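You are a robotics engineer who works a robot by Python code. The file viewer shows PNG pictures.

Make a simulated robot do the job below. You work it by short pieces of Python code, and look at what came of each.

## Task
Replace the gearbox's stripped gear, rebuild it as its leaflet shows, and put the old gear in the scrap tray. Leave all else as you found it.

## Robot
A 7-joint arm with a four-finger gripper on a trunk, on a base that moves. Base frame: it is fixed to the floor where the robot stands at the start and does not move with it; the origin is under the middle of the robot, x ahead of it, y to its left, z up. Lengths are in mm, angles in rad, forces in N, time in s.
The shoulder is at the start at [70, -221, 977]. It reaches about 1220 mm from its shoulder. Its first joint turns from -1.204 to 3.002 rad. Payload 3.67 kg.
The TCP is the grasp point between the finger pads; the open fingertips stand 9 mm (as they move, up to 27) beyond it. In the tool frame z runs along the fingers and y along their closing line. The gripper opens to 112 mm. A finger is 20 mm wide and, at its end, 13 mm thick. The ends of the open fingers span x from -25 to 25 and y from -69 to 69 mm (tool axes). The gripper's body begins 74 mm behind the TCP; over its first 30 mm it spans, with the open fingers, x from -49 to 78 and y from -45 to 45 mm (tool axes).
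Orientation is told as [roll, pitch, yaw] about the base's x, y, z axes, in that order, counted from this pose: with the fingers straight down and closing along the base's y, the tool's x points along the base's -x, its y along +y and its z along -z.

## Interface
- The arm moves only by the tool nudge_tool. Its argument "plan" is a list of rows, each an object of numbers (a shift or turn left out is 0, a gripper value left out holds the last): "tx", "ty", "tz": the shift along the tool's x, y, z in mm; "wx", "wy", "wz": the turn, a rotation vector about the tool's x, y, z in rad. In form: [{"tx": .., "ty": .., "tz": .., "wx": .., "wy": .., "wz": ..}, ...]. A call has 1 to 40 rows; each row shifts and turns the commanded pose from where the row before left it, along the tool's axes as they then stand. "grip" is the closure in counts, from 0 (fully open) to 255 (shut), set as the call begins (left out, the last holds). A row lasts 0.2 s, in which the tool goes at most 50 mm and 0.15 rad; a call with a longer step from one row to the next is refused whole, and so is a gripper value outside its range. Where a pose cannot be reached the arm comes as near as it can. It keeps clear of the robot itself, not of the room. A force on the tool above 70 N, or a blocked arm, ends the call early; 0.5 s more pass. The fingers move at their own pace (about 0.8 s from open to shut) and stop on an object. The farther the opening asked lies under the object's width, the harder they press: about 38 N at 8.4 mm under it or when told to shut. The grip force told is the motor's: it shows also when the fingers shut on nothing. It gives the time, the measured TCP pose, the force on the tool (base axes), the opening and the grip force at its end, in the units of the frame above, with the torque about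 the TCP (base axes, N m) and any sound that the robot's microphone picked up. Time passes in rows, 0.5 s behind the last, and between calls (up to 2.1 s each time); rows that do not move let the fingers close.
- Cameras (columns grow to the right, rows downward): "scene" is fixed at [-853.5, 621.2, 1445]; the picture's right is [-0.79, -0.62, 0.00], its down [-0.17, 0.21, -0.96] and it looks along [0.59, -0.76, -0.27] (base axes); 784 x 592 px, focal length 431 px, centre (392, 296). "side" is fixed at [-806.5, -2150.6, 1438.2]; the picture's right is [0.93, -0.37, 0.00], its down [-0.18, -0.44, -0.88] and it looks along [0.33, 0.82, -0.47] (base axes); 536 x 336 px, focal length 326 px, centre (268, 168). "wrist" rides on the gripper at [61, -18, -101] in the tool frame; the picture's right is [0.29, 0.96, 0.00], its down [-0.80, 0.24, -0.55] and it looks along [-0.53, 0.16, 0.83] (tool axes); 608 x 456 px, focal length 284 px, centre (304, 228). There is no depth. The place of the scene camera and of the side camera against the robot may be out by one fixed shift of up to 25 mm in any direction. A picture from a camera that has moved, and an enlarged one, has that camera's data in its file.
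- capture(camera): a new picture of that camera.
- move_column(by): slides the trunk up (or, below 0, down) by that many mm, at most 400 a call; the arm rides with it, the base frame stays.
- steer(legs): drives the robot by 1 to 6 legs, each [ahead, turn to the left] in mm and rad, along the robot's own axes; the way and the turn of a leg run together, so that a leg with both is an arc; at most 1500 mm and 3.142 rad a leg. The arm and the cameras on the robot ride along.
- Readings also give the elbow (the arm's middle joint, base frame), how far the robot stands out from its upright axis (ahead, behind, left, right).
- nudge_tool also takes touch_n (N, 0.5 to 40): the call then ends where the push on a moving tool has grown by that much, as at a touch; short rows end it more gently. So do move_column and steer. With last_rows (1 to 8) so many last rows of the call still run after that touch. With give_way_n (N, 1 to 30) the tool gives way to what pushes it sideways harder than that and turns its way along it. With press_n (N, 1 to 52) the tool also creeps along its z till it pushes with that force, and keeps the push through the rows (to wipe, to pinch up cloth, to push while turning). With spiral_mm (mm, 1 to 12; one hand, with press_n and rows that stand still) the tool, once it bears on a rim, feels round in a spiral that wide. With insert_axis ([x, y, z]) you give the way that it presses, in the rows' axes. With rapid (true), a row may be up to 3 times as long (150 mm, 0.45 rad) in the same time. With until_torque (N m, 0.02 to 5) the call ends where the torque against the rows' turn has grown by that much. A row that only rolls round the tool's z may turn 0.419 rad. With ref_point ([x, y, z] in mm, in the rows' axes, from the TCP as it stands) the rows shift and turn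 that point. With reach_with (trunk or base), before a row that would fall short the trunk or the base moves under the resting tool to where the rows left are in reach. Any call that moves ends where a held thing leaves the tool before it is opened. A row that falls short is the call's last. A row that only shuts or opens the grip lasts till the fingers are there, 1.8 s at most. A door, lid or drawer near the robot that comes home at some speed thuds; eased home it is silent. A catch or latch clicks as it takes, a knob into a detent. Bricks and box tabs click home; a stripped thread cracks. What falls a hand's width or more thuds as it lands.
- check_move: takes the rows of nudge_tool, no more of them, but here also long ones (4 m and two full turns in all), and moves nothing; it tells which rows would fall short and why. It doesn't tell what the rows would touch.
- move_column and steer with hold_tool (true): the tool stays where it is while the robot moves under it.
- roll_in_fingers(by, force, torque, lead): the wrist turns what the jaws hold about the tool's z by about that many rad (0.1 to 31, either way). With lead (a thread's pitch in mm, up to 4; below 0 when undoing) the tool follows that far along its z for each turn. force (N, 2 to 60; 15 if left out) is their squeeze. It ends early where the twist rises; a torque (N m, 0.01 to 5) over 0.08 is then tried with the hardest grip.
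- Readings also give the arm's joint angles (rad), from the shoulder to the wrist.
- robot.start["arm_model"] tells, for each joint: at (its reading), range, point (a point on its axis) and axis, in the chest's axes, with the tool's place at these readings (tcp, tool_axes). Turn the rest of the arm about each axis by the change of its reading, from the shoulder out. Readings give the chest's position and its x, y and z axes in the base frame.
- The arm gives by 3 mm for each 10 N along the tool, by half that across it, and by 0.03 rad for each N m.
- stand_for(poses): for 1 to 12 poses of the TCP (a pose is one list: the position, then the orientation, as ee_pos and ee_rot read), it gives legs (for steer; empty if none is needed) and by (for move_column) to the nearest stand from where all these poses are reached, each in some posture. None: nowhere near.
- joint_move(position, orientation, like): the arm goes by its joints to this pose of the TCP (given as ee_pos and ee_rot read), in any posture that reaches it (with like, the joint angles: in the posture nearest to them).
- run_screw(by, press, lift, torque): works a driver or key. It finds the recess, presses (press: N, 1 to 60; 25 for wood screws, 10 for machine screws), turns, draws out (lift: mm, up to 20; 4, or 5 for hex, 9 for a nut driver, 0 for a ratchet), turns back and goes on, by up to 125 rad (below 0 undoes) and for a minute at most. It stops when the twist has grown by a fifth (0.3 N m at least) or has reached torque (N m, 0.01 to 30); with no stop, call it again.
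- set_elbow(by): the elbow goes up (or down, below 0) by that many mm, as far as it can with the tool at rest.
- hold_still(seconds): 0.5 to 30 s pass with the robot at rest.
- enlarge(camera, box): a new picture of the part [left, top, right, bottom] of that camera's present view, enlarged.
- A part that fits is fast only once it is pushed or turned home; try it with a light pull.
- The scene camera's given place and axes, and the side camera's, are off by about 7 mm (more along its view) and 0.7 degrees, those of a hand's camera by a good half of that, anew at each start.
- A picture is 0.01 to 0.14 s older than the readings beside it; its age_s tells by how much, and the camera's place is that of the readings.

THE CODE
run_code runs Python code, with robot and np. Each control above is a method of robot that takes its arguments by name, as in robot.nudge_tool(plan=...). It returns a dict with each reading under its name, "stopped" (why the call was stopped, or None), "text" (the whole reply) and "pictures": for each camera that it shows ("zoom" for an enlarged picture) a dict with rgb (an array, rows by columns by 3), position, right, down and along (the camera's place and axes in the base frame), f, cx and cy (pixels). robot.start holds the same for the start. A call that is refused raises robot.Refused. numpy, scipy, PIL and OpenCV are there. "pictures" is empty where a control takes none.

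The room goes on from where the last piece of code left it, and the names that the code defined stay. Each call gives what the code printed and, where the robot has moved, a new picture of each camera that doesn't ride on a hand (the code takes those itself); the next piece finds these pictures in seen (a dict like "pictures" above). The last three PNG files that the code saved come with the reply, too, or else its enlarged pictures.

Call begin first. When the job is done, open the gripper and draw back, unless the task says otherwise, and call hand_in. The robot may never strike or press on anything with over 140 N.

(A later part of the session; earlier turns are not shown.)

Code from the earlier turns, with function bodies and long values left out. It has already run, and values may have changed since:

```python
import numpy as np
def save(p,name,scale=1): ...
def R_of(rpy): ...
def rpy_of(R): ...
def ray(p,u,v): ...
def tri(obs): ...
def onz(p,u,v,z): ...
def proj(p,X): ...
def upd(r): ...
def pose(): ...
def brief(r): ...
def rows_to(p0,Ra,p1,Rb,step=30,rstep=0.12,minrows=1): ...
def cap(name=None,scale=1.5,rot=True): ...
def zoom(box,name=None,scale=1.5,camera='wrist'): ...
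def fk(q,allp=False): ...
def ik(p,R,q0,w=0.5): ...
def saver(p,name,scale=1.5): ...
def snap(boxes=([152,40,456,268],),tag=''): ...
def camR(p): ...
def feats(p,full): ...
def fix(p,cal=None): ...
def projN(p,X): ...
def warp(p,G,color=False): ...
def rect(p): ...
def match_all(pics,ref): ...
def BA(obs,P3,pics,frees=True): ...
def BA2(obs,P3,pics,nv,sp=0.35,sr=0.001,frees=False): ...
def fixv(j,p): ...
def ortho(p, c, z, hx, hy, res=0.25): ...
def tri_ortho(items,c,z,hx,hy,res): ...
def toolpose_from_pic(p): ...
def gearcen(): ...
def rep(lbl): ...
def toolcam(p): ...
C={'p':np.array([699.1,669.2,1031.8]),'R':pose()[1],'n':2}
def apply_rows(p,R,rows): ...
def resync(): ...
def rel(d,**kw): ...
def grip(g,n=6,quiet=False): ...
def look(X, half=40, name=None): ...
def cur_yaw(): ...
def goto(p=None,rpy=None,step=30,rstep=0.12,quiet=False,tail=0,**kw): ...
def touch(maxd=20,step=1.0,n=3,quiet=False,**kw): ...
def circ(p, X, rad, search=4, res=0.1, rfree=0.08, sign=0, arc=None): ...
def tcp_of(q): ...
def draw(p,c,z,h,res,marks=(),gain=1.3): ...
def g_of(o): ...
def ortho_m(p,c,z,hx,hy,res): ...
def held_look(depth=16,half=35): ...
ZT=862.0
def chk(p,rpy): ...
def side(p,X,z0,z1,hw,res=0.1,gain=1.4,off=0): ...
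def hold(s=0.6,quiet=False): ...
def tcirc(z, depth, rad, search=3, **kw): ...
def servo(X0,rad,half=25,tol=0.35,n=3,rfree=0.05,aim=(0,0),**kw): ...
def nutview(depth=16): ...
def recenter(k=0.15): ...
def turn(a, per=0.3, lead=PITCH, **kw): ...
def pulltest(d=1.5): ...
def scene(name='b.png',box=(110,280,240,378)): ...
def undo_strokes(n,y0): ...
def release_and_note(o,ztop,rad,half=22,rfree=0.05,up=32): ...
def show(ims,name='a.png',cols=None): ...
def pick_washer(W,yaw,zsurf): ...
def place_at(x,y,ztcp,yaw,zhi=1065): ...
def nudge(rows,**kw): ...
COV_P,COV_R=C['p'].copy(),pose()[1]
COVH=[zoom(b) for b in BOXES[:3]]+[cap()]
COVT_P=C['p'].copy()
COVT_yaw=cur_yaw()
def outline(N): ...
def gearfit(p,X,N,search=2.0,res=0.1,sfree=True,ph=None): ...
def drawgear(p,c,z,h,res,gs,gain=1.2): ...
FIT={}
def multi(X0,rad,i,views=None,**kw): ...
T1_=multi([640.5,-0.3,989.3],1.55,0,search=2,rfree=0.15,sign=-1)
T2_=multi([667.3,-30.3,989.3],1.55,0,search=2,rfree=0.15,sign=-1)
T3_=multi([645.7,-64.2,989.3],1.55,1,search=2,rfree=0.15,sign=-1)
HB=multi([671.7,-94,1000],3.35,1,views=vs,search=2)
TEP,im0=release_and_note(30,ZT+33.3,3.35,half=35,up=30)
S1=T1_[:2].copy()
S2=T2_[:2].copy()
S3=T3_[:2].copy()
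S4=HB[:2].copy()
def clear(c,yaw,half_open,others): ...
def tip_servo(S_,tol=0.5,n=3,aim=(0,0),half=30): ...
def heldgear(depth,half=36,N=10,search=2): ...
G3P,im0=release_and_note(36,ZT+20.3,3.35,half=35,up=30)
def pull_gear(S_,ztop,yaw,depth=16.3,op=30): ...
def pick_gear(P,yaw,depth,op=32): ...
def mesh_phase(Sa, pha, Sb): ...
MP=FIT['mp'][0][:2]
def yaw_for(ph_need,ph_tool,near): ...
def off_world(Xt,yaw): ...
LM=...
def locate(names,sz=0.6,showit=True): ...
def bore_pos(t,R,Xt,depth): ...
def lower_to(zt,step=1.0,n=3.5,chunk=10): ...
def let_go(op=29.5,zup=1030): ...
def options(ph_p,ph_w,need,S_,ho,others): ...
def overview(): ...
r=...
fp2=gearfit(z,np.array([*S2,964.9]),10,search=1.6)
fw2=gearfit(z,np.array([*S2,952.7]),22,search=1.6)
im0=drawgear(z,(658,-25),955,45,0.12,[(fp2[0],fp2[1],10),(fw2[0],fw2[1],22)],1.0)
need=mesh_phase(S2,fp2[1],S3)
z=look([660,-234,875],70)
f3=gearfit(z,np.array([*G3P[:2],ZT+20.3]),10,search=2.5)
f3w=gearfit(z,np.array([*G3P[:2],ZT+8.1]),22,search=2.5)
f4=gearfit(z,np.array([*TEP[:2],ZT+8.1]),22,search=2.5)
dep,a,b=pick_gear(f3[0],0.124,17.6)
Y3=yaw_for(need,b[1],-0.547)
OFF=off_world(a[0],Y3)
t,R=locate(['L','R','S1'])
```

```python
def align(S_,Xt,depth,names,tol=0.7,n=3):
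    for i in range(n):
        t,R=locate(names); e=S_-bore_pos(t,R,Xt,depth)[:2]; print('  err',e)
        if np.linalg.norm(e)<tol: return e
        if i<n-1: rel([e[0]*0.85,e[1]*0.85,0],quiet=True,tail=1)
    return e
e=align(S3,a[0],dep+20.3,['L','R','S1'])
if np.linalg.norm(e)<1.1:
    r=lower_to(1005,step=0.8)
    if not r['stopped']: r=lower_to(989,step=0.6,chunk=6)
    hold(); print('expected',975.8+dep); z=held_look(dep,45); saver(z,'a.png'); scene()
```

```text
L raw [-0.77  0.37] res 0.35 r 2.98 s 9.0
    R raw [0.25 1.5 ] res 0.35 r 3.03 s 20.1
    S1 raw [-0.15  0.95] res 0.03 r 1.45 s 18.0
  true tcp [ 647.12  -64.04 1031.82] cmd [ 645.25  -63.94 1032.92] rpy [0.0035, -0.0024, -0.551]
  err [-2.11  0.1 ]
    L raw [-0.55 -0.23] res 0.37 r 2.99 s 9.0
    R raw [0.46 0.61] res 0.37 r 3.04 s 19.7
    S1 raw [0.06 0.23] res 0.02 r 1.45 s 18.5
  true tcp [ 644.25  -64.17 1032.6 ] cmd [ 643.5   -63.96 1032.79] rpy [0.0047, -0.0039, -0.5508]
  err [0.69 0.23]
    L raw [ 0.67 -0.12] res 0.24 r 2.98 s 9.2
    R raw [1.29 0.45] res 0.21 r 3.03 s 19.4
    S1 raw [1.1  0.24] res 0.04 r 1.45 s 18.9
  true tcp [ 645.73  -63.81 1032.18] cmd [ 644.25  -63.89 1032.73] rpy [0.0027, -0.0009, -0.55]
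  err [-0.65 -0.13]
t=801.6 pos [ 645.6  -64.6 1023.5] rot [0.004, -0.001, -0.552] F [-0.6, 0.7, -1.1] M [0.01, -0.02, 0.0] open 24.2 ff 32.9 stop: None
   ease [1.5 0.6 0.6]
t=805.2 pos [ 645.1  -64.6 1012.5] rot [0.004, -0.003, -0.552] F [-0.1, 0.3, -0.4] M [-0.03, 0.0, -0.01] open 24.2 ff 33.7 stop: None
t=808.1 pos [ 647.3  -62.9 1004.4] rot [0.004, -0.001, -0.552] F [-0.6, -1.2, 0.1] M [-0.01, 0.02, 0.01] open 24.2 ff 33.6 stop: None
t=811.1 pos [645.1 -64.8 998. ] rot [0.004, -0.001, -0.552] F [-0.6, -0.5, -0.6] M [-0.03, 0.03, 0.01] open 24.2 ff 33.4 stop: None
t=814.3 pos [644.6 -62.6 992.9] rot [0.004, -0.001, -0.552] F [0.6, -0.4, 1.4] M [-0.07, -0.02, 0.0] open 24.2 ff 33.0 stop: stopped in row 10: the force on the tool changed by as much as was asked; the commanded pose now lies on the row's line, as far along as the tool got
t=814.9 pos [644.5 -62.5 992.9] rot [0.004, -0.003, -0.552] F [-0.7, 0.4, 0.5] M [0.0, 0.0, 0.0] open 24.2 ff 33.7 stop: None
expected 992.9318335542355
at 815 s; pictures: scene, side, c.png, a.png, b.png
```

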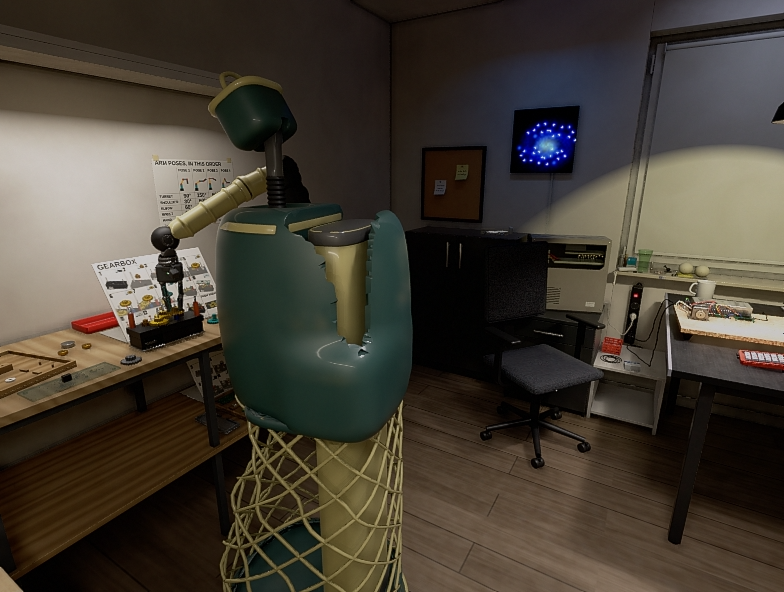

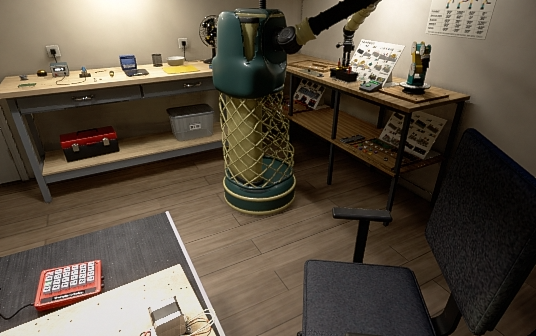

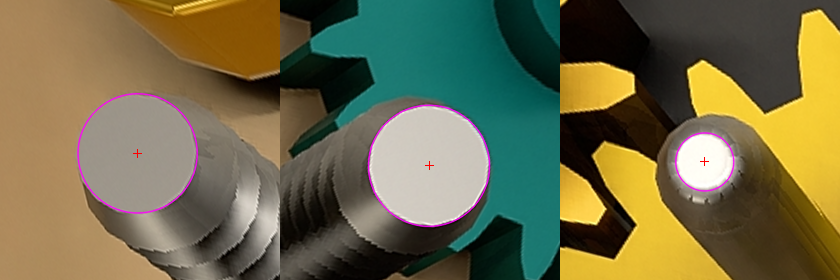

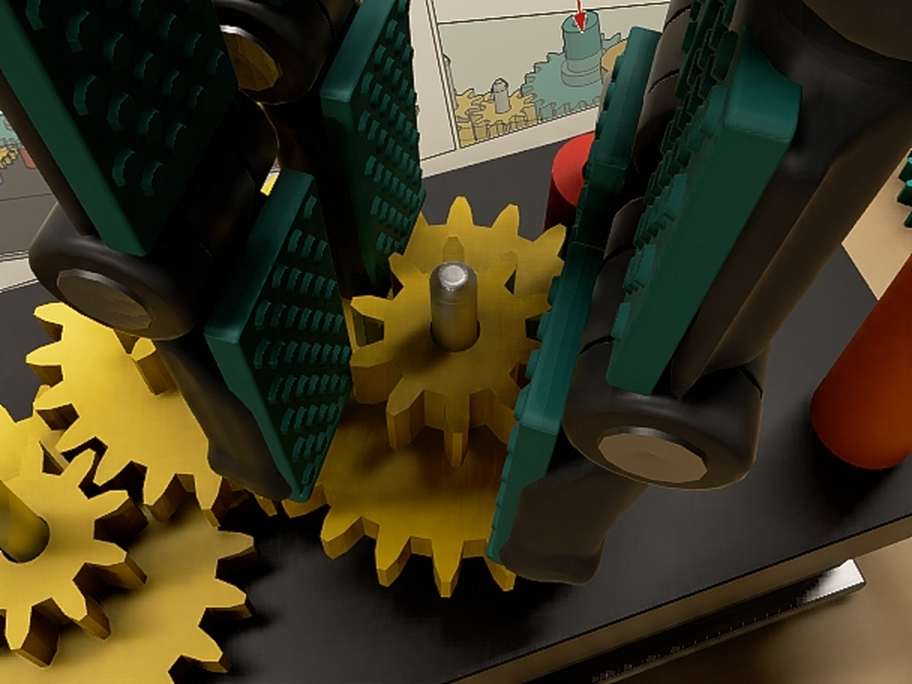

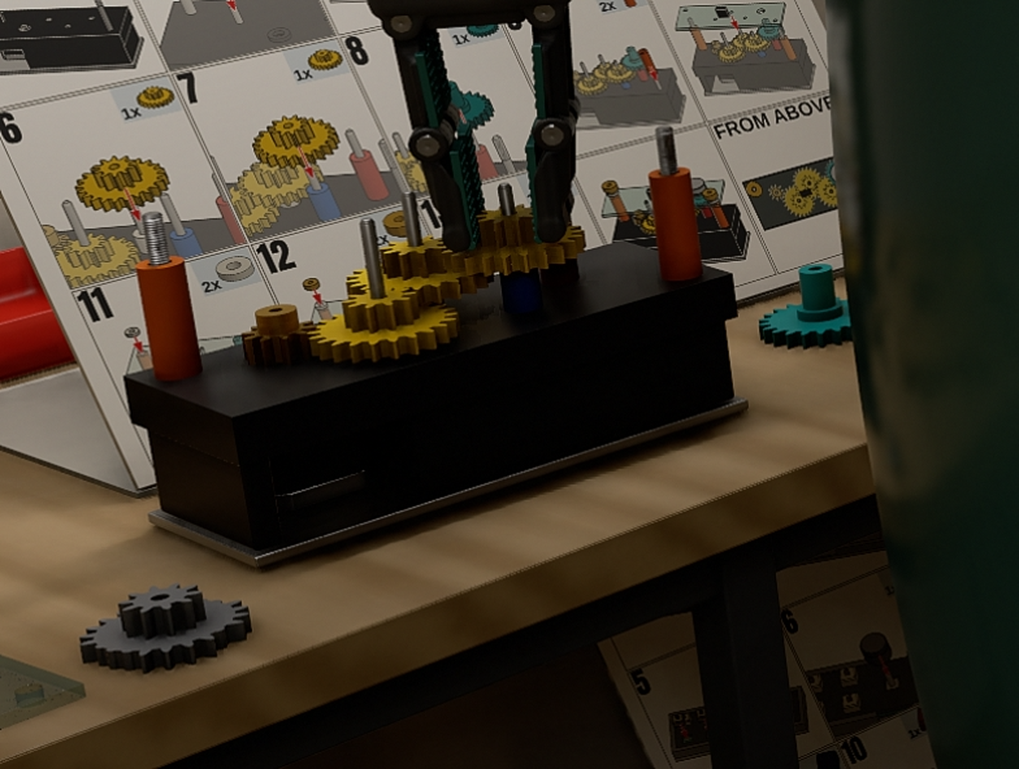

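```python
let_go()
grip(g_of(70),n=1,quiet=True)
goto([S3[0]+25,S3[1]+5,1060],0.12,quiet=True,tail=2)
z=look([655,-60,965],50)
fp3=gearfit(z,np.array([*S3,975.8]),10,search=1.6); fw3=gearfit(z,np.array([*S3,963.7]),22,search=1.6)
for f in (fp3,fw3): print(f[0],np.degrees(f[1]).round(1),f[2:])
im0=drawgear(z,(655,-60),965,45,0.18,[(fp3[0],fp3[1],10),(fw3[0],fw3[1],22)],1.0)
need=mesh_phase(S3,fp3[1],S4); print('need',np.degrees(need))
X0=np.array([700.6,-234.9,ZT+33.3])
goto([*X0[:2],1060],0.12,quiet=True); grip(g_of(28),n=2,quiet=True); goto([*X0[:2],928],0.12,step=20,quiet=True,tail=1)
z,X,r_=servo(X0,3.35,half=35,tol=0.7)
goto([C['p'][0],C['p'][1],X0[2]+9.5],0.12,step=3,touch_n=3)
z,X,r_=servo(X0,3.35,half=35,tol=0.7,n=2)
grip(g_of(18),n=2,quiet=True); r=grip(g_of(3),n=4); zt=tcp_of(look(X0))[0][2]
dep=(C['p'][2]*2+zt+r['ee_pos'][2])/4-X0[2]; print('dep',dep)
rel([0,0,25],step=5,quiet=True); goto([C['p'][0],C['p'][1],1075],quiet=True)
z=held_look(dep,25); hb=tcirc(z,dep,3.35); print(hb[:3])
b=heldgear(dep+25.2,N=22,half=40); print('expected ph',np.degrees(f4[1]-0.12)%16.364)
z=held_look(dep+25.2,40); q=tcirc(z,dep,3.35)[3]
show([im0,drawgear(q,(0,0),-(dep+25.2),35,0.14,[(b[0],b[1],22)],2.0)])
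```

```text
t=815.8 pos [644.2 -62.1 992.5] rot [0.002, -0.003, -0.549] F [-0.6, 0.0, 0.6] M [-0.01, 0.01, -0.02] open 29.2 ff 0.1 stop: None
t=818.8 pos [ 645.9  -63.8 1031.4] rot [0.003, -0.004, -0.549] F [-0.1, -0.6, -0.1] M [-0.01, 0.0, 0.01] open 29.2 ff 0.0 stop: None
[646.45 -63.4  975.8 ] 22.6 (np.float64(0.9900166745105368), np.float64(0.8003259487667475))
[646.5  -63.45 963.7 ] 16.0 (np.float64(1.008364120842634), np.float64(0.99443987300955))
need 8.677373109255324
  servo X [ 699.34 -235.65  895.3 ] r 3.35 s 7.3 d [-1.28 -1.8 ]
  servo X [ 699.72 -235.55  895.3 ] r 3.36 s 5.9 d [0.35 0.05]
t=828.9 pos [ 699.7 -237.9  907.3] rot [0.003, 0.005, 0.119] F [0.2, 0.5, 0.2] M [-0.01, 0.01, 0.01] open 28.0 ff 0.0 stop: None
  servo X [ 698.83 -235.88  895.3 ] r 3.34 s 5.8 d [0.41 1.65]
  servo X [ 700.35 -235.94  895.3 ] r 3.36 s 5.5 d [ 0.83 -0.59]
t=831.6 pos [ 699.3 -235.9  904.7] rot [-0.001, 0.003, 0.119] F [-0.2, 0.0, -1.2] M [-0.01, -0.01, 0.0] open 10.5 ff 29.6 stop: None
dep 9.69772038513156
(array([ 0.17, -0.02,  9.7 ]), np.float64(3.288355230237867), np.float64(9.118783171623575))
  held gear (fwd,left) [ -0.16   0.02 -34.9 ] ph 8.9 s 1.007 sc 0.44
expected ph 11.628916344589395
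at 834 s; pictures: scene, side, a.png
```

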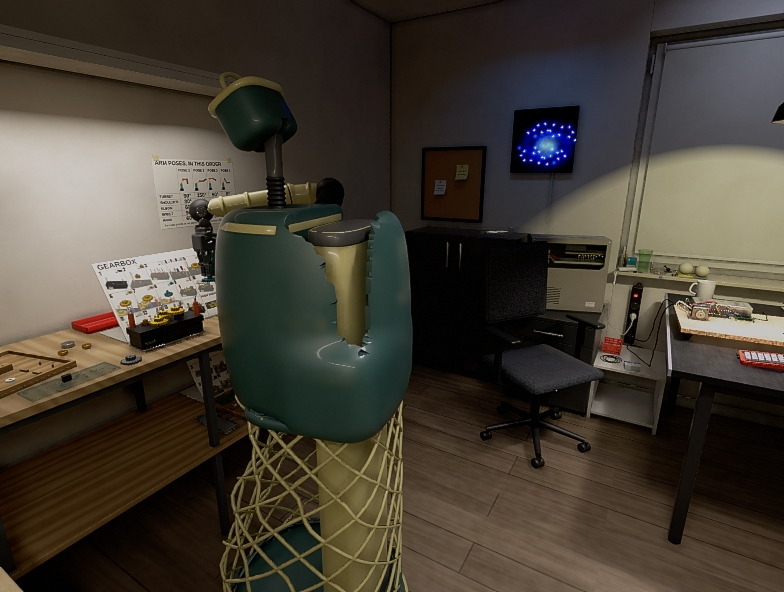

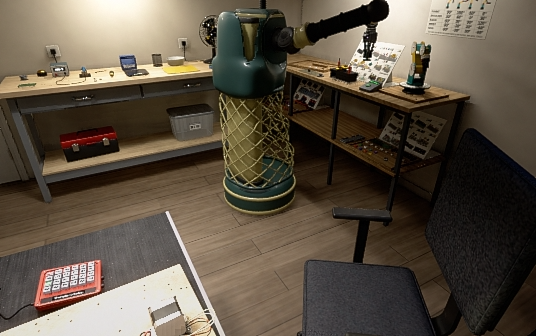

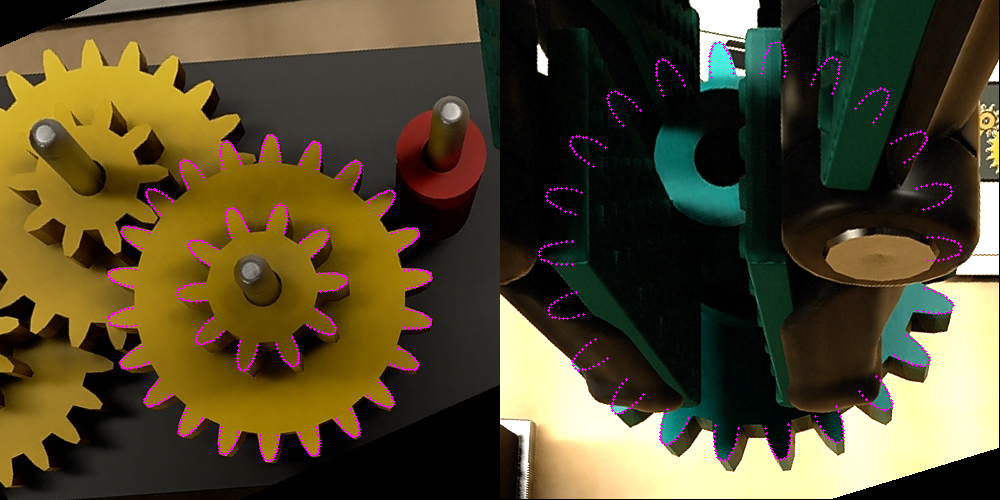

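```python
Y4=yaw_for(need,b[1],0.66); print(Y4)
Xt=np.array([-0.1,0.0])
OFF=off_world(Xt,Y4)
goto([*(S4-OFF),1075],Y4,quiet=True); goto([*(S4-OFF),1037.5],Y4,step=7,tail=2)
overview()
e=align(S4,Xt,dep+33.3,['R','S1','L'],n=1)
```

```text
0.567695461794341
t=837.7 pos [ 670.7  -94.9 1038.1] rot [0.0, 0.001, 0.569] F [0.0, 0.1, 0.3] M [0.01, 0.01, 0.02] open 10.5 ff 29.5 stop: None
    R raw [1.71 0.25] res 0.20 r 3.06 s 19.0
    S1 raw [ 1.24 -1.22] res 0.50 r 1.45 s 15.1
    L raw [ 1.93 -1.46] res 0.49 r 3.19 s 1.0
  true tcp [ 672.    -94.39 1038.4 ] cmd [ 671.61  -94.05 1037.59] rpy [0.0026, -0.0005, 0.5687]
  err [-0.19  0.39]
at 838 s; pictures: scene, side, a.png, c.png
```

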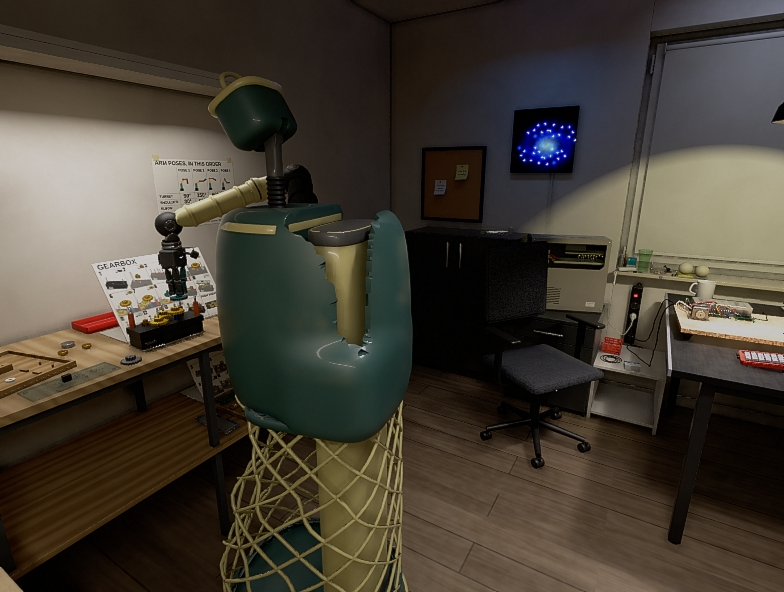

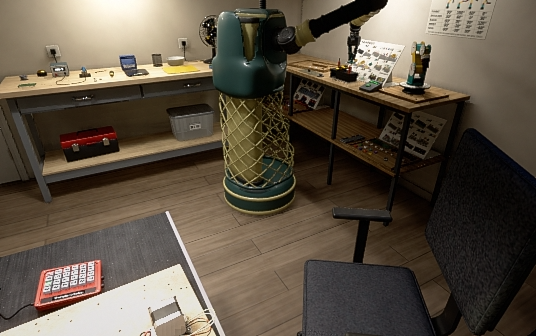

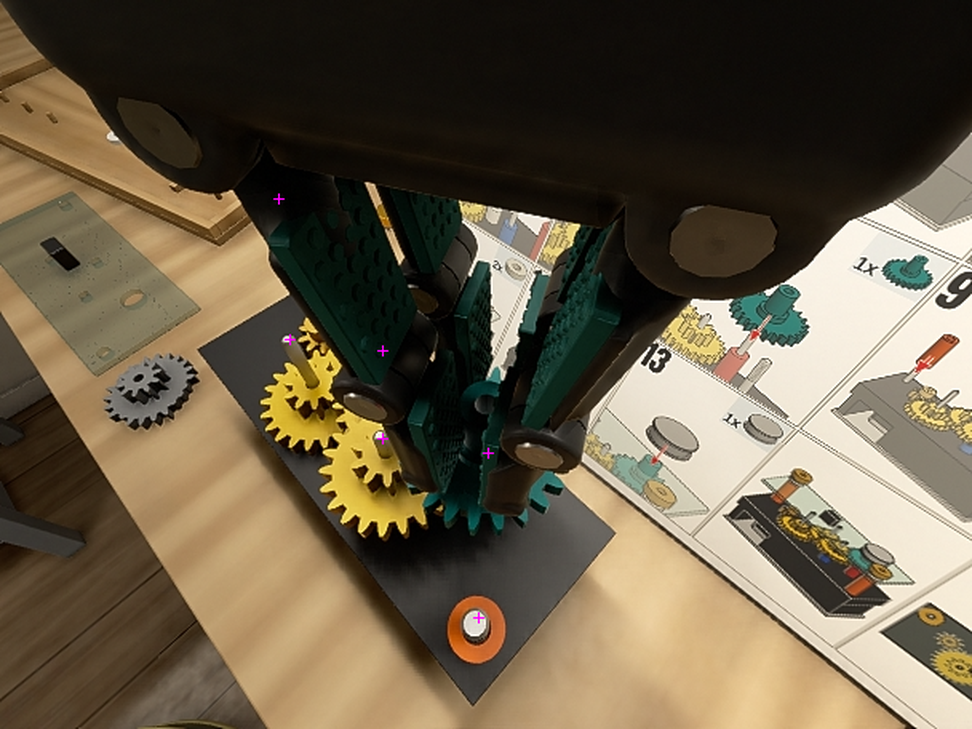

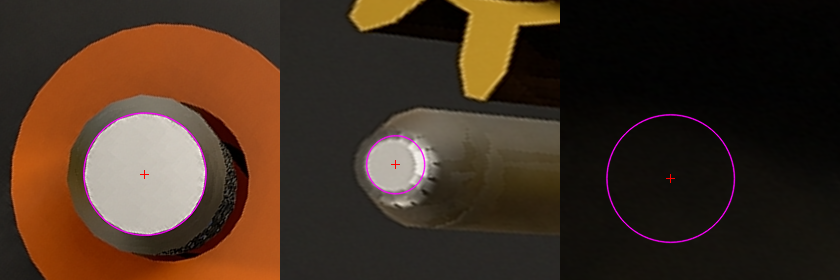

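```python
e=align(S4,Xt,dep+33.3,['R','S1','S3'],tol=0.8)
if np.linalg.norm(e)<1.1:
    r=lower_to(1022,step=0.8,chunk=8)
    if not r['stopped']: r=lower_to(1006,step=0.6,chunk=6)
    hold(); print('expected',1000.3+dep); z=held_look(dep+15,50); saver(z,'a.png'); scene()
```

```text
R raw [1.71 0.25] res 0.67 r 3.05 s 18.8
    S1 raw [ 1.24 -1.21] res 0.42 r 1.45 s 14.5
    S3 raw [ 0.42 -1.97] res 1.04 r 1.41 s 19.1
  true tcp [ 671.48  -94.59 1037.68] cmd [ 671.61  -94.05 1037.59] rpy [0.0026, -0.0005, 0.5687]
  err [0.33 0.58]
t=840.2 pos [ 671.5  -94.1 1030.9] rot [0.0, 0.001, 0.569] F [0.4, -0.5, 0.1] M [0.01, 0.03, 0.03] open 10.5 ff 28.9 stop: None
t=842.9 pos [ 672.3  -94.8 1022.6] rot [0.0, 0.001, 0.569] F [0.0, -0.3, -1.6] M [0.0, -0.01, 0.0] open 10.5 ff 29.7 stop: None
t=846.0 pos [ 672.7  -93.4 1019.7] rot [0.002, 0.001, 0.569] F [0.2, 0.0, 2.5] M [0.04, 0.03, 0.03] open 10.5 ff 29.0 stop: stopped in row 10: the force on the tool changed by as much as was asked; the commanded pose now lies on the row's line, as far along as the tool got
t=846.6 pos [ 672.7  -93.4 1019.7] rot [0.002, 0.001, 0.569] F [0.0, 0.5, 1.7] M [0.05, -0.01, -0.01] open 10.5 ff 29.1 stop: None
expected 1009.9977203851315
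at 847 s; pictures: scene, side, c.png, a.png, b.png
```

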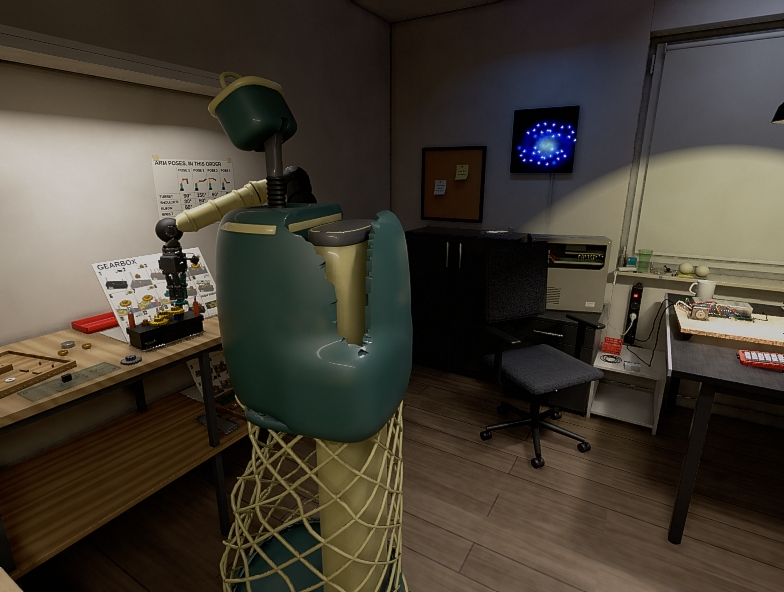

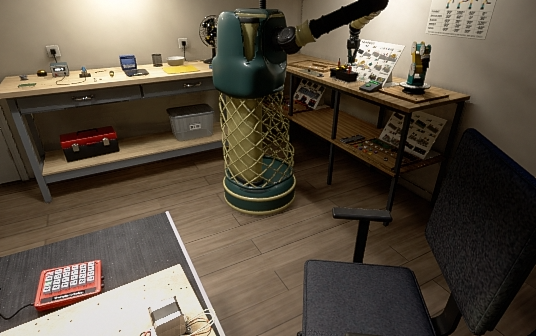

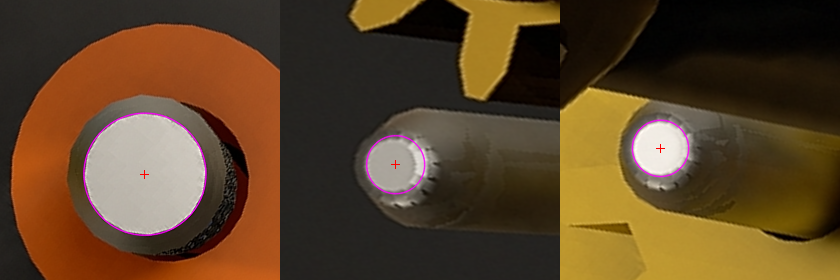

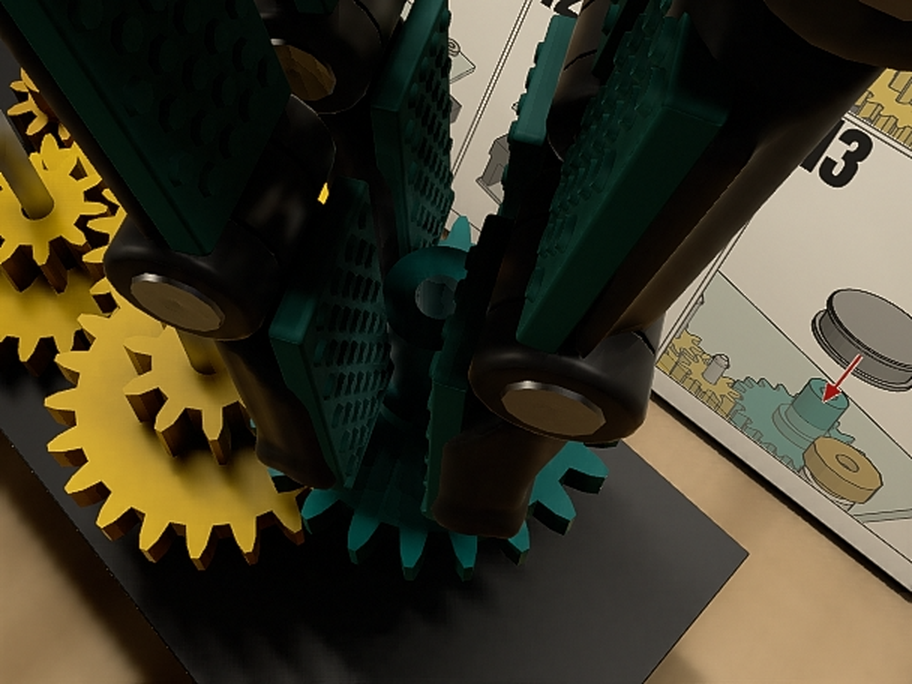

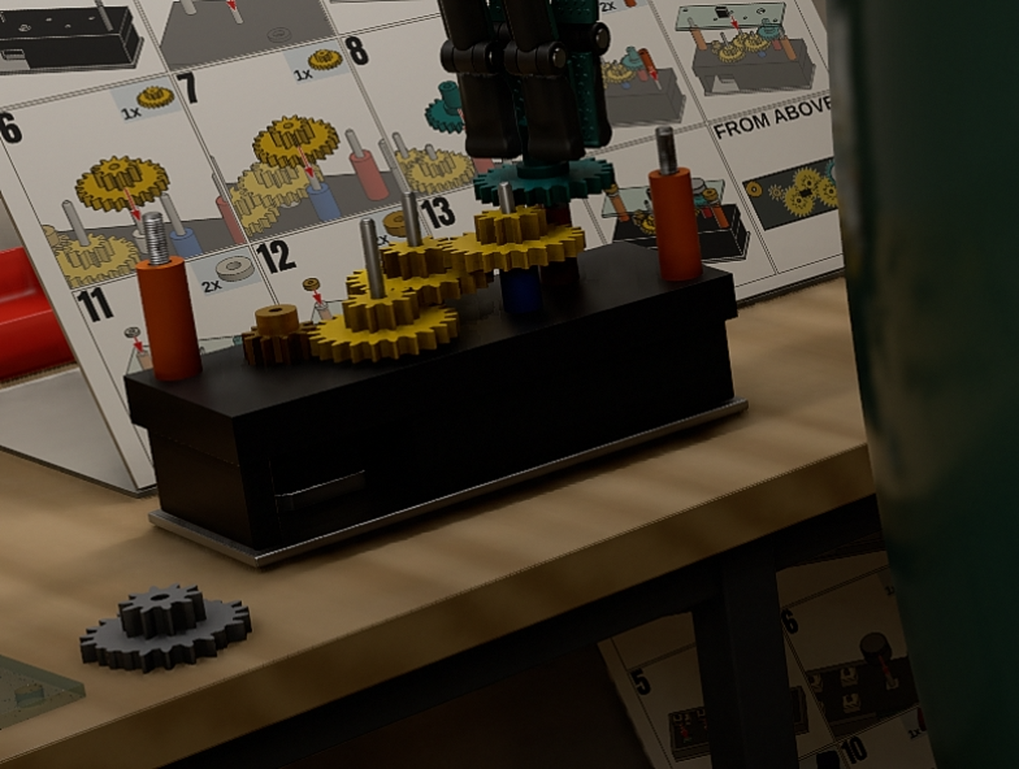

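```python
z=look([655,-80,980],40)
g3=gearfit(z,np.array([*S3,975.8]),10,search=2.2); g3w=gearfit(z,np.array([*S3,963.7]),22,search=2.2); g4=gearfit(z,np.array([*S4,984.0]),22,search=2.2)
for f in (g3,g3w,g4): print(f[0],np.degrees(f[1]).round(1),f[2:])
print('need',np.degrees(mesh_phase(g3[0][:2],g3[1],g4[0][:2])),'dist',np.linalg.norm(g3[0][:2]-g4[0][:2]))
show([drawgear(z,(655,-82),980,38,0.08,[(g3[0],g3[1],10),(g3w[0],g3w[1],22),(g4[0],g4[1],22)],1.6)])
```

```text
[645.52 -62.85 975.8 ] 22.0 (np.float64(1.0290543588415995), np.float64(0.5563085826398915))
[645.16 -62.49 963.7 ] 15.2 (np.float64(1.0263691473684962), np.float64(0.5498739206882854))
[669.92 -92.76 984.  ] 8.6 (np.float64(1.0013303283058843), np.float64(0.41362016116336225))
need 6.130641770668313 dist 38.59433550920959
at 847 s; pictures: a.png
```

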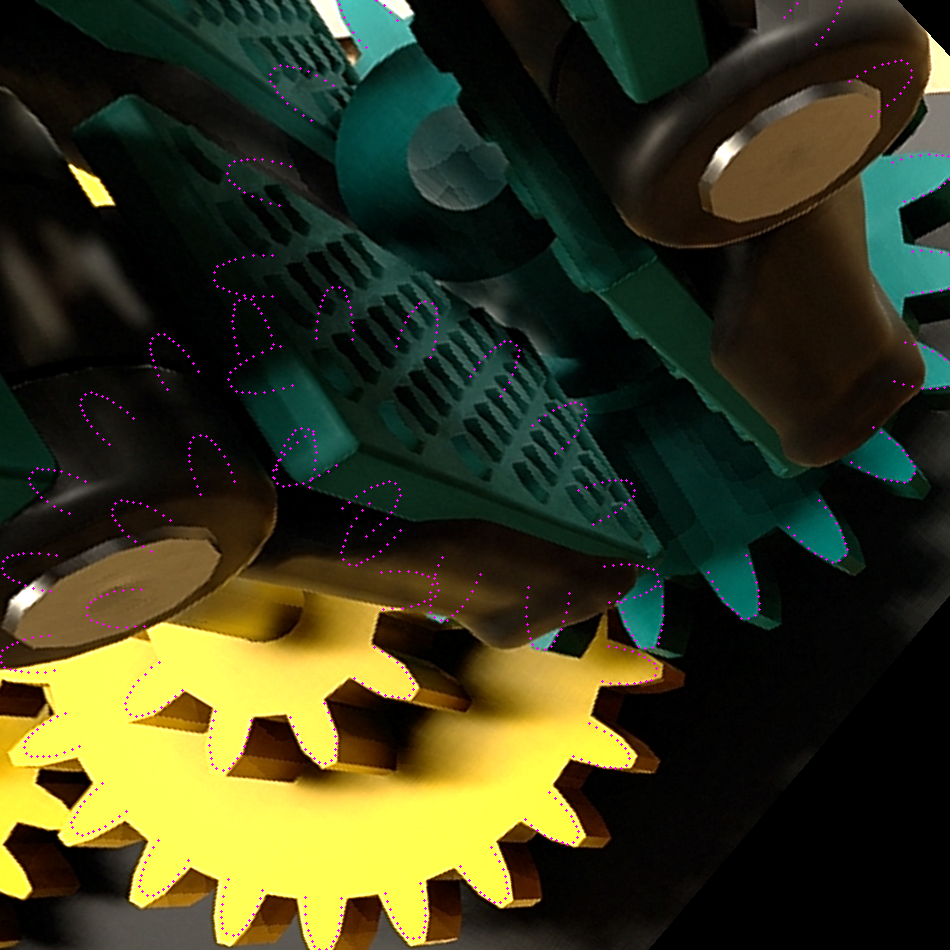

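```python
nudge([dict(tz=-1.2)])
goto(C['p']+[0.6,-0.7,0],cur_yaw()-np.radians(2.0),tail=1)
r=lower_to(1006,step=0.5,chunk=5)
hold(); print('expected',1000.3+dep); z=held_look(dep+15,50); saver(z,'a.png'); scene()
```

```text
t=847.5 pos [ 671.5  -95.5 1020.7] rot [0.001, 0.0, 0.533] F [0.7, -0.9, -0.8] M [0.02, -0.02, 0.03] open 10.5 ff 29.3 stop: None
t=850.0 pos [ 672.4  -94.9 1014.8] rot [-0.001, 0.0, 0.533] F [-0.9, 0.3, -0.2] M [-0.01, -0.01, -0.01] open 10.5 ff 28.2 stop: None
t=852.9 pos [ 672.4  -95.4 1011.1] rot [-0.001, 0.0, 0.533] F [-0.1, 0.6, 1.1] M [-0.01, -0.01, 0.03] open 10.5 ff 28.4 stop: None
t=854.6 pos [ 671.8  -95.5 1010.6] rot [-0.001, 0.0, 0.533] F [0.6, 0.5, 1.5] M [0.0, -0.02, 0.0] open 10.5 ff 29.1 stop: stopped in row 3: the force on the tool changed by as much as was asked; the commanded pose now lies on the row's line, as far along as the tool got
t=855.2 pos [ 671.8  -95.5 1010.6] rot [-0.001, 0.0, 0.533] F [1.4, 0.5, 1.2] M [0.01, -0.02, -0.02] open 10.5 ff 29.6 stop: None
expected 1009.9977203851315
at 855 s; pictures: scene, side, a.png, b.png
```

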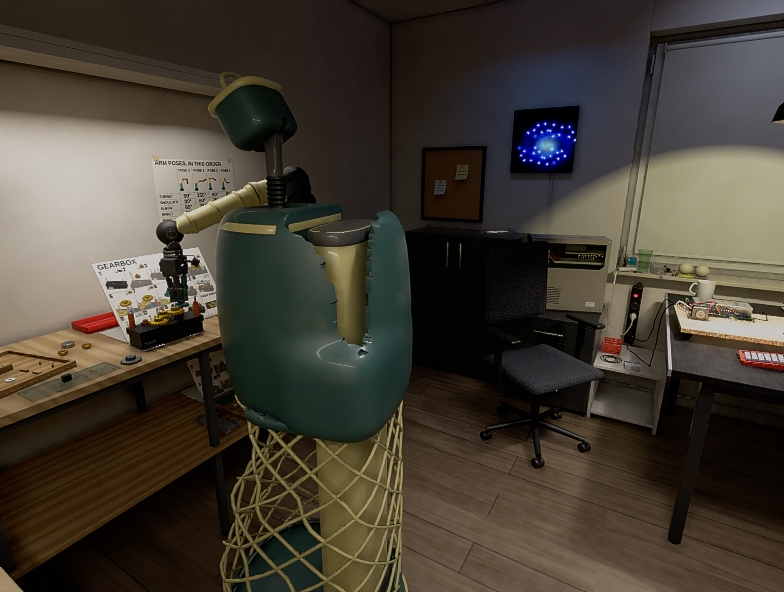

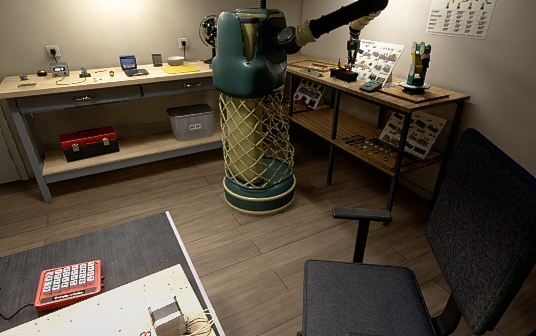

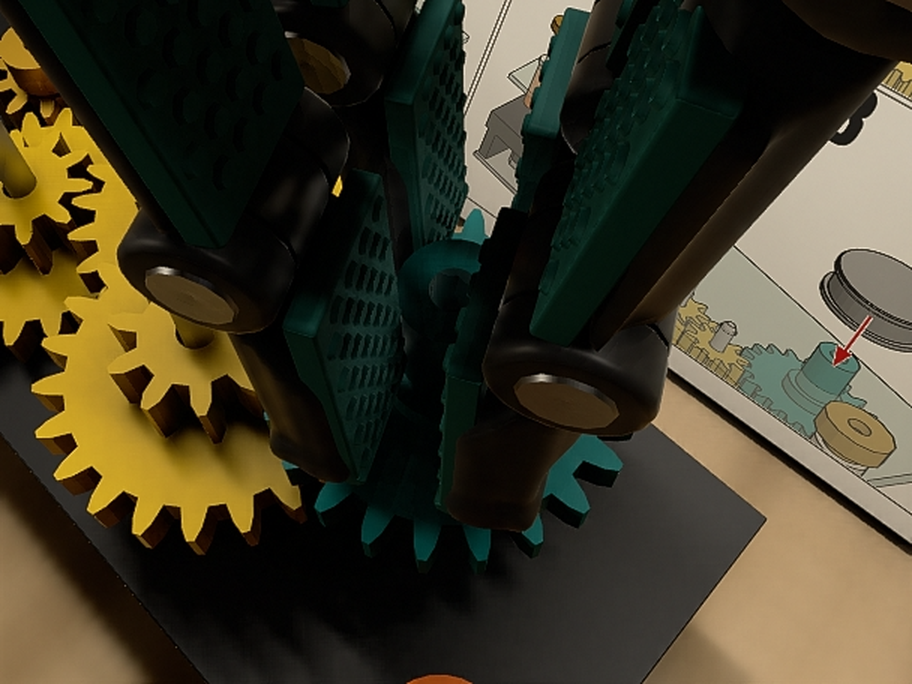

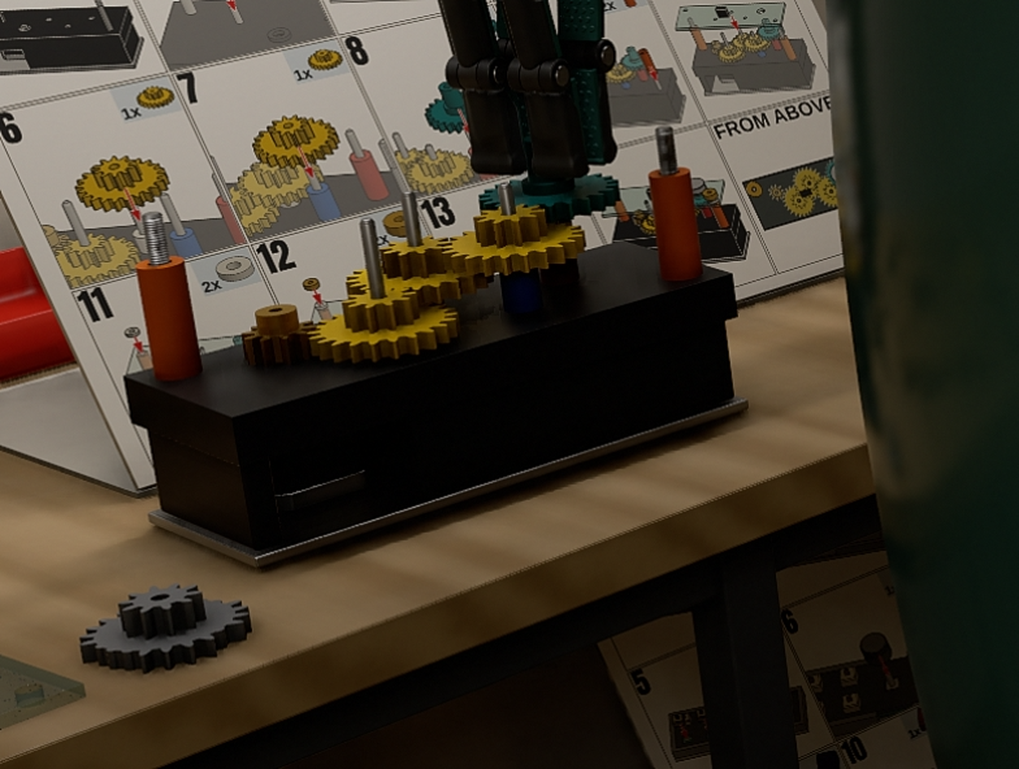

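```python
let_go(22,1040); grip(0,n=1,quiet=True)
GV2=[]
for yaw,dx,dy in [(1.65,0,-10),(0.08,10,0),(-1.35,0,10),(0.08,40,0)]:
    goto([655+dx,-35+dy,1075],yaw,quiet=True,tail=2)
    GV2.append((look([650,0,960],48),look([660,-75,970],52),look(LM['L'][0],12),look(LM['R'][0],12)))
FIT2={}
for nm,S_,z,N,i in [('mp',MP,943.2,10,0),('p1',S1,953.9,10,0),('w1',S1,941.7,22,0),('p2',S2,964.9,10,0),('w2',S2,952.7,22,0),('p3',S3,975.8,10,1),('w3',S3,963.7,22,1),('w4',S4,975.1,22,1)]:
    fs=[gearfit(g[i],np.array([*S_,z]),N,search=2.2) for g in GV2]
    X,e=tri([(g[i],*proj(g[i],f[0])) for g,f in zip(GV2,fs)])
    FIT2[nm]=(X,np.median([f[1] for f in fs]),N)
    print(nm,X,'was',FIT[nm][0],e,'ph',np.degrees([f[1] for f in fs]).round(1))
TT={}
for nm,X0,i,rad,sg in [('S1',T1_,0,1.45,-1),('S2',T2_,0,1.45,-1),('S3',T3_,1,1.45,-1),('HB',HB,1,3.35,0)]:
    TT[nm]=multi(X0,rad,i,views=[g[i] for g in GV2],search=2.8,rfree=0.12,sign=sg); print('   ',nm,'moved',TT[nm]-X0)
for nm,i in(('L',2),('R',3)):
    for g in GV2: print(nm,circ(g[i],LM[nm][0],2.98,search=2.5,sign=-1))
show([drawgear(GV2[1][0],(650,0),960,50,0.13,[FIT2[k] for k in('mp','p1','w1','p2','w2')],1.0),drawgear(GV2[1][1],(660,-75),970,50,0.13,[FIT2[k] for k in('p3','w3','w4')],1.0)])
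```

```text
t=856.2 pos [ 672.1  -95.7 1010.7] rot [0.001, 0.0, 0.533] F [-0.1, -0.1, -0.8] M [0.0, 0.0, -0.01] open 21.8 ff 0.1 stop: None
t=858.6 pos [ 671.   -94.6 1040.5] rot [-0.001, 0.0, 0.533] F [-0.1, -0.2, -1.0] M [0.0, 0.01, -0.03] open 21.8 ff 0.0 stop: None
mp [661.86  33.27 944.59] was [662.82  33.97 943.22] [0.27, 0.27, 0.18, 0.02] ph [22.1 22.1 22.  21.9]
p1 [639.85  -0.54 954.95] was [641.13  -0.77 948.74] [0.16, 0.11, 0.16, 0.03] ph [29.3 29.4 29.3 29.2]
w1 [639.92  -0.45 942.66] was [641.35   0.34 943.37] [0.05, 0.14, 0.18, 0.04] ph [ 0.2 16.2 16.1  0. ]
p2 [667.01 -30.72 965.95] was [667.47 -30.3  964.93] [0.15, 0.16, 0.07, 0.11] ph [21.3 21.5 21.2 21.3]
w2 [667.   -30.73 953.96] was [667.62 -30.29 952.67] [0.13, 0.15, 0.11, 0.13] ph [5.  5.2 5.  5. ]
p3 [645.2  -63.35 976.82] was [645.75 -64.19 975.82] [0.08, 0.22, 0.13, 0.18] ph [22.5 22.4 22.6 22.6]
w3 [645.17 -63.44 964.58] was [645.76 -64.22 963.74] [0.13, 0.43, 0.14, 0.2] ph [16.1 16.  16.1 16.1]
w4 [671.14 -94.72 975.91] was [671.66 -93.93 975.09] [0.1, 0.45, 0.17, 0.23] ph [6.3 6.5 6.3 6.3]
[640.33  -0.39 990.56] [0.16, 0.21, 0.14, 0.08] r [1.5, 1.39, 1.43, 1.39]
    S1 moved [-0.67 -0.47  0.77]
[667.26 -30.42 990.03] [0.15, 0.33, 0.18, 0.14] r [1.43, 1.43, 1.16, 1.4]
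    S2 moved [-0.24 -0.13  0.41]
[645.76 -63.48 990.57] [0.05, 0.24, 0.11, 0.19] r [1.45, 1.41, 1.45, 1.42]
    S3 moved [0.02 0.76 0.73]
[ 671.18  -94.76 1001.05] [0.08, 0.51, 0.2, 0.28] r [3.36, 3.36, 3.32, 3.36]
    HB moved [-0.51 -0.8   0.74]
L (array([ 675.28,   70.87, 1003.2 ]), np.float64(2.971357797526458), np.float64(14.149095214711561))
L (array([ 677.73,   72.52, 1003.2 ]), np.float64(3.3080943725704692), np.float64(1.6513401649528887))
L (array([ 675.78,   70.46, 1003.2 ]), np.float64(2.9840900729669926), np.float64(20.424980897705876))
L (array([ 675.49,   70.87, 1003.2 ]), np.float64(2.9759420581315843), np.float64(16.78695666893402))
R (array([ 633.28, -133.29, 1003.2 ]), np.float64(2.984836764067686), np.float64(14.188336775415644))
R (array([ 633.84, -134.36, 1003.2 ]), np.float64(3.010744095293714), np.float64(20.698704057664806))
R (array([ 633.5 , -133.74, 1003.2 ]), np.float64(2.978980387133681), np.float64(11.002306473011606))
R (array([ 632.1, -135.7, 1003.2]), np.float64(2.7416), np.float64(0.0))
at 872 s; pictures: scene, side, a.png
```

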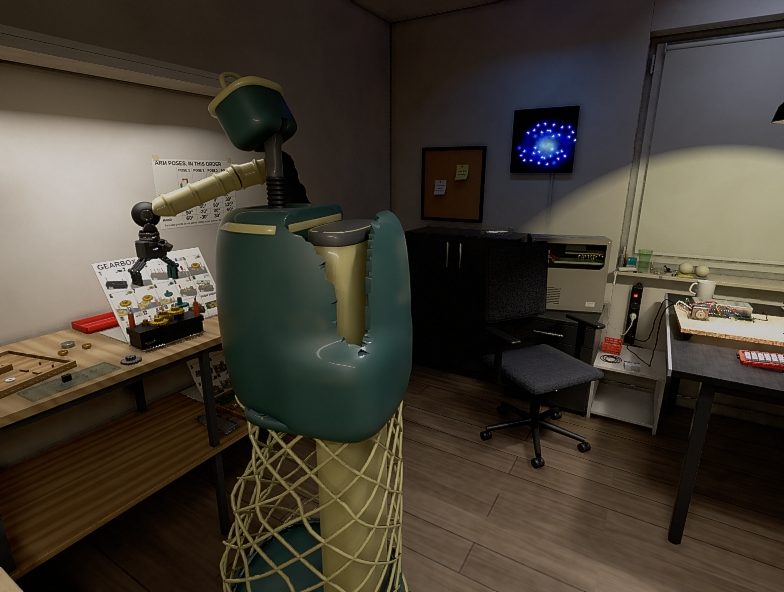

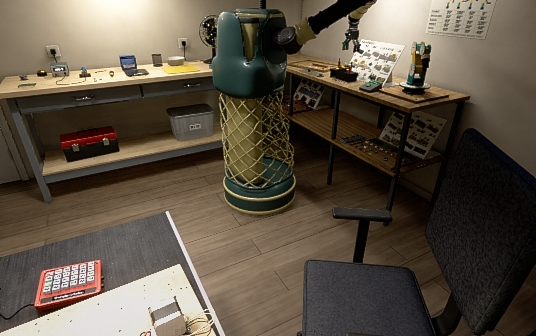

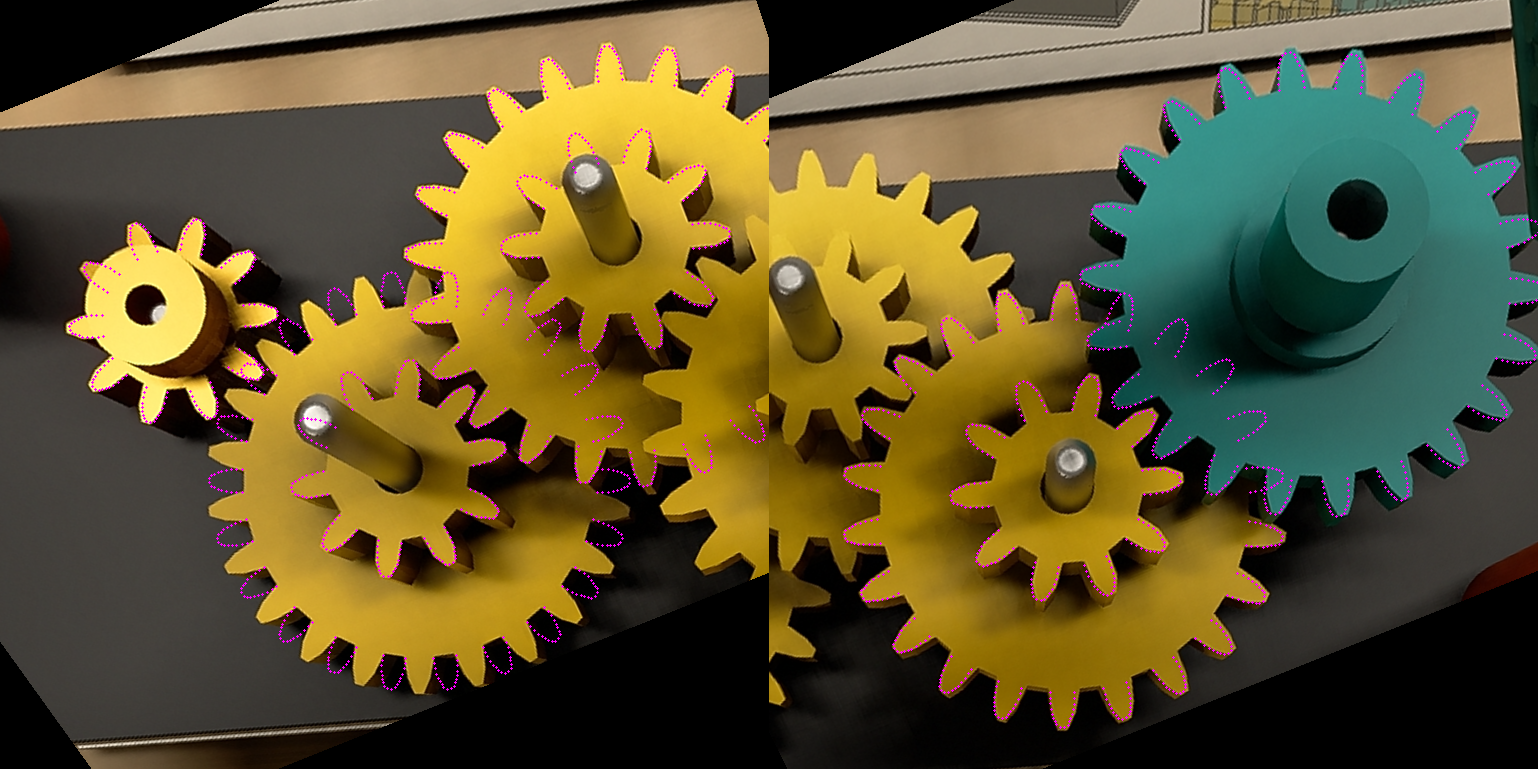

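```python
def tplane(p):
    q=toolcam(p); Fm=np.diag([-1.,1,-1]); q2=dict(q)
    for k in('position','right','down','along'): q2[k]=Fm@q[k]
    return q2
# reference: holes in tool frame at first pickup
qh=tplane(COVH[0]); dz=-(1018.4-986.5)
yaw0=1.645; Rz=lambda a:np.array([[np.cos(a),-np.sin(a)],[np.sin(a),np.cos(a)]])
g3=Rz(-yaw0)@(T3_[:2]-COV_P[:2]); print('pred',g3)
H3=circ(qh,np.array([*g3,dz]),3.7,search=2.5,rfree=0.12); print('H3',H3)
goto([COVT_P[0],COVT_P[1],1075],COVT_yaw,quiet=True); grip(g_of(26),n=3,quiet=True)
goto([COVT_P[0],COVT_P[1],925],COVT_yaw,step=20,tail=2)
z=look([548,290,870],55); t,R=tcp_of(z)
g=t[:2]+Rz(COVT_yaw)@H3[0][:2]; h3=circ(z,np.array([*g,ZT+5]),H3[1],search=3,rfree=0.06); print(h3,'pred',g)
z2=look([548,306,885],25)
show([draw(qh,g3,dz,12,0.04,[H3[:2]]),draw(z,g,ZT+5,12,0.04,[h3[:2]]),draw(z2,t,ZT+23.2,15,0.05,[(t,1)],2.5)])
```

```text
pred [-46.35   8.28]
H3 (array([-46.74,   9.06, -31.9 ]), np.float64(3.8048785961220286), np.float64(9.02956661572431))
t=878.4 pos [547.2 307.6 925.7] rot [-0.002, 0.002, 1.737] F [-0.3, -0.6, 0.5] M [0.02, 0.02, 0.01] open 26.2 ff 0.0 stop: None
(array([547.83, 258.84, 867.  ]), np.float64(3.5659557620782594), np.float64(7.340143582885067)) pred [546.53 259.83]
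at 878 s; pictures: scene, side, a.png
```

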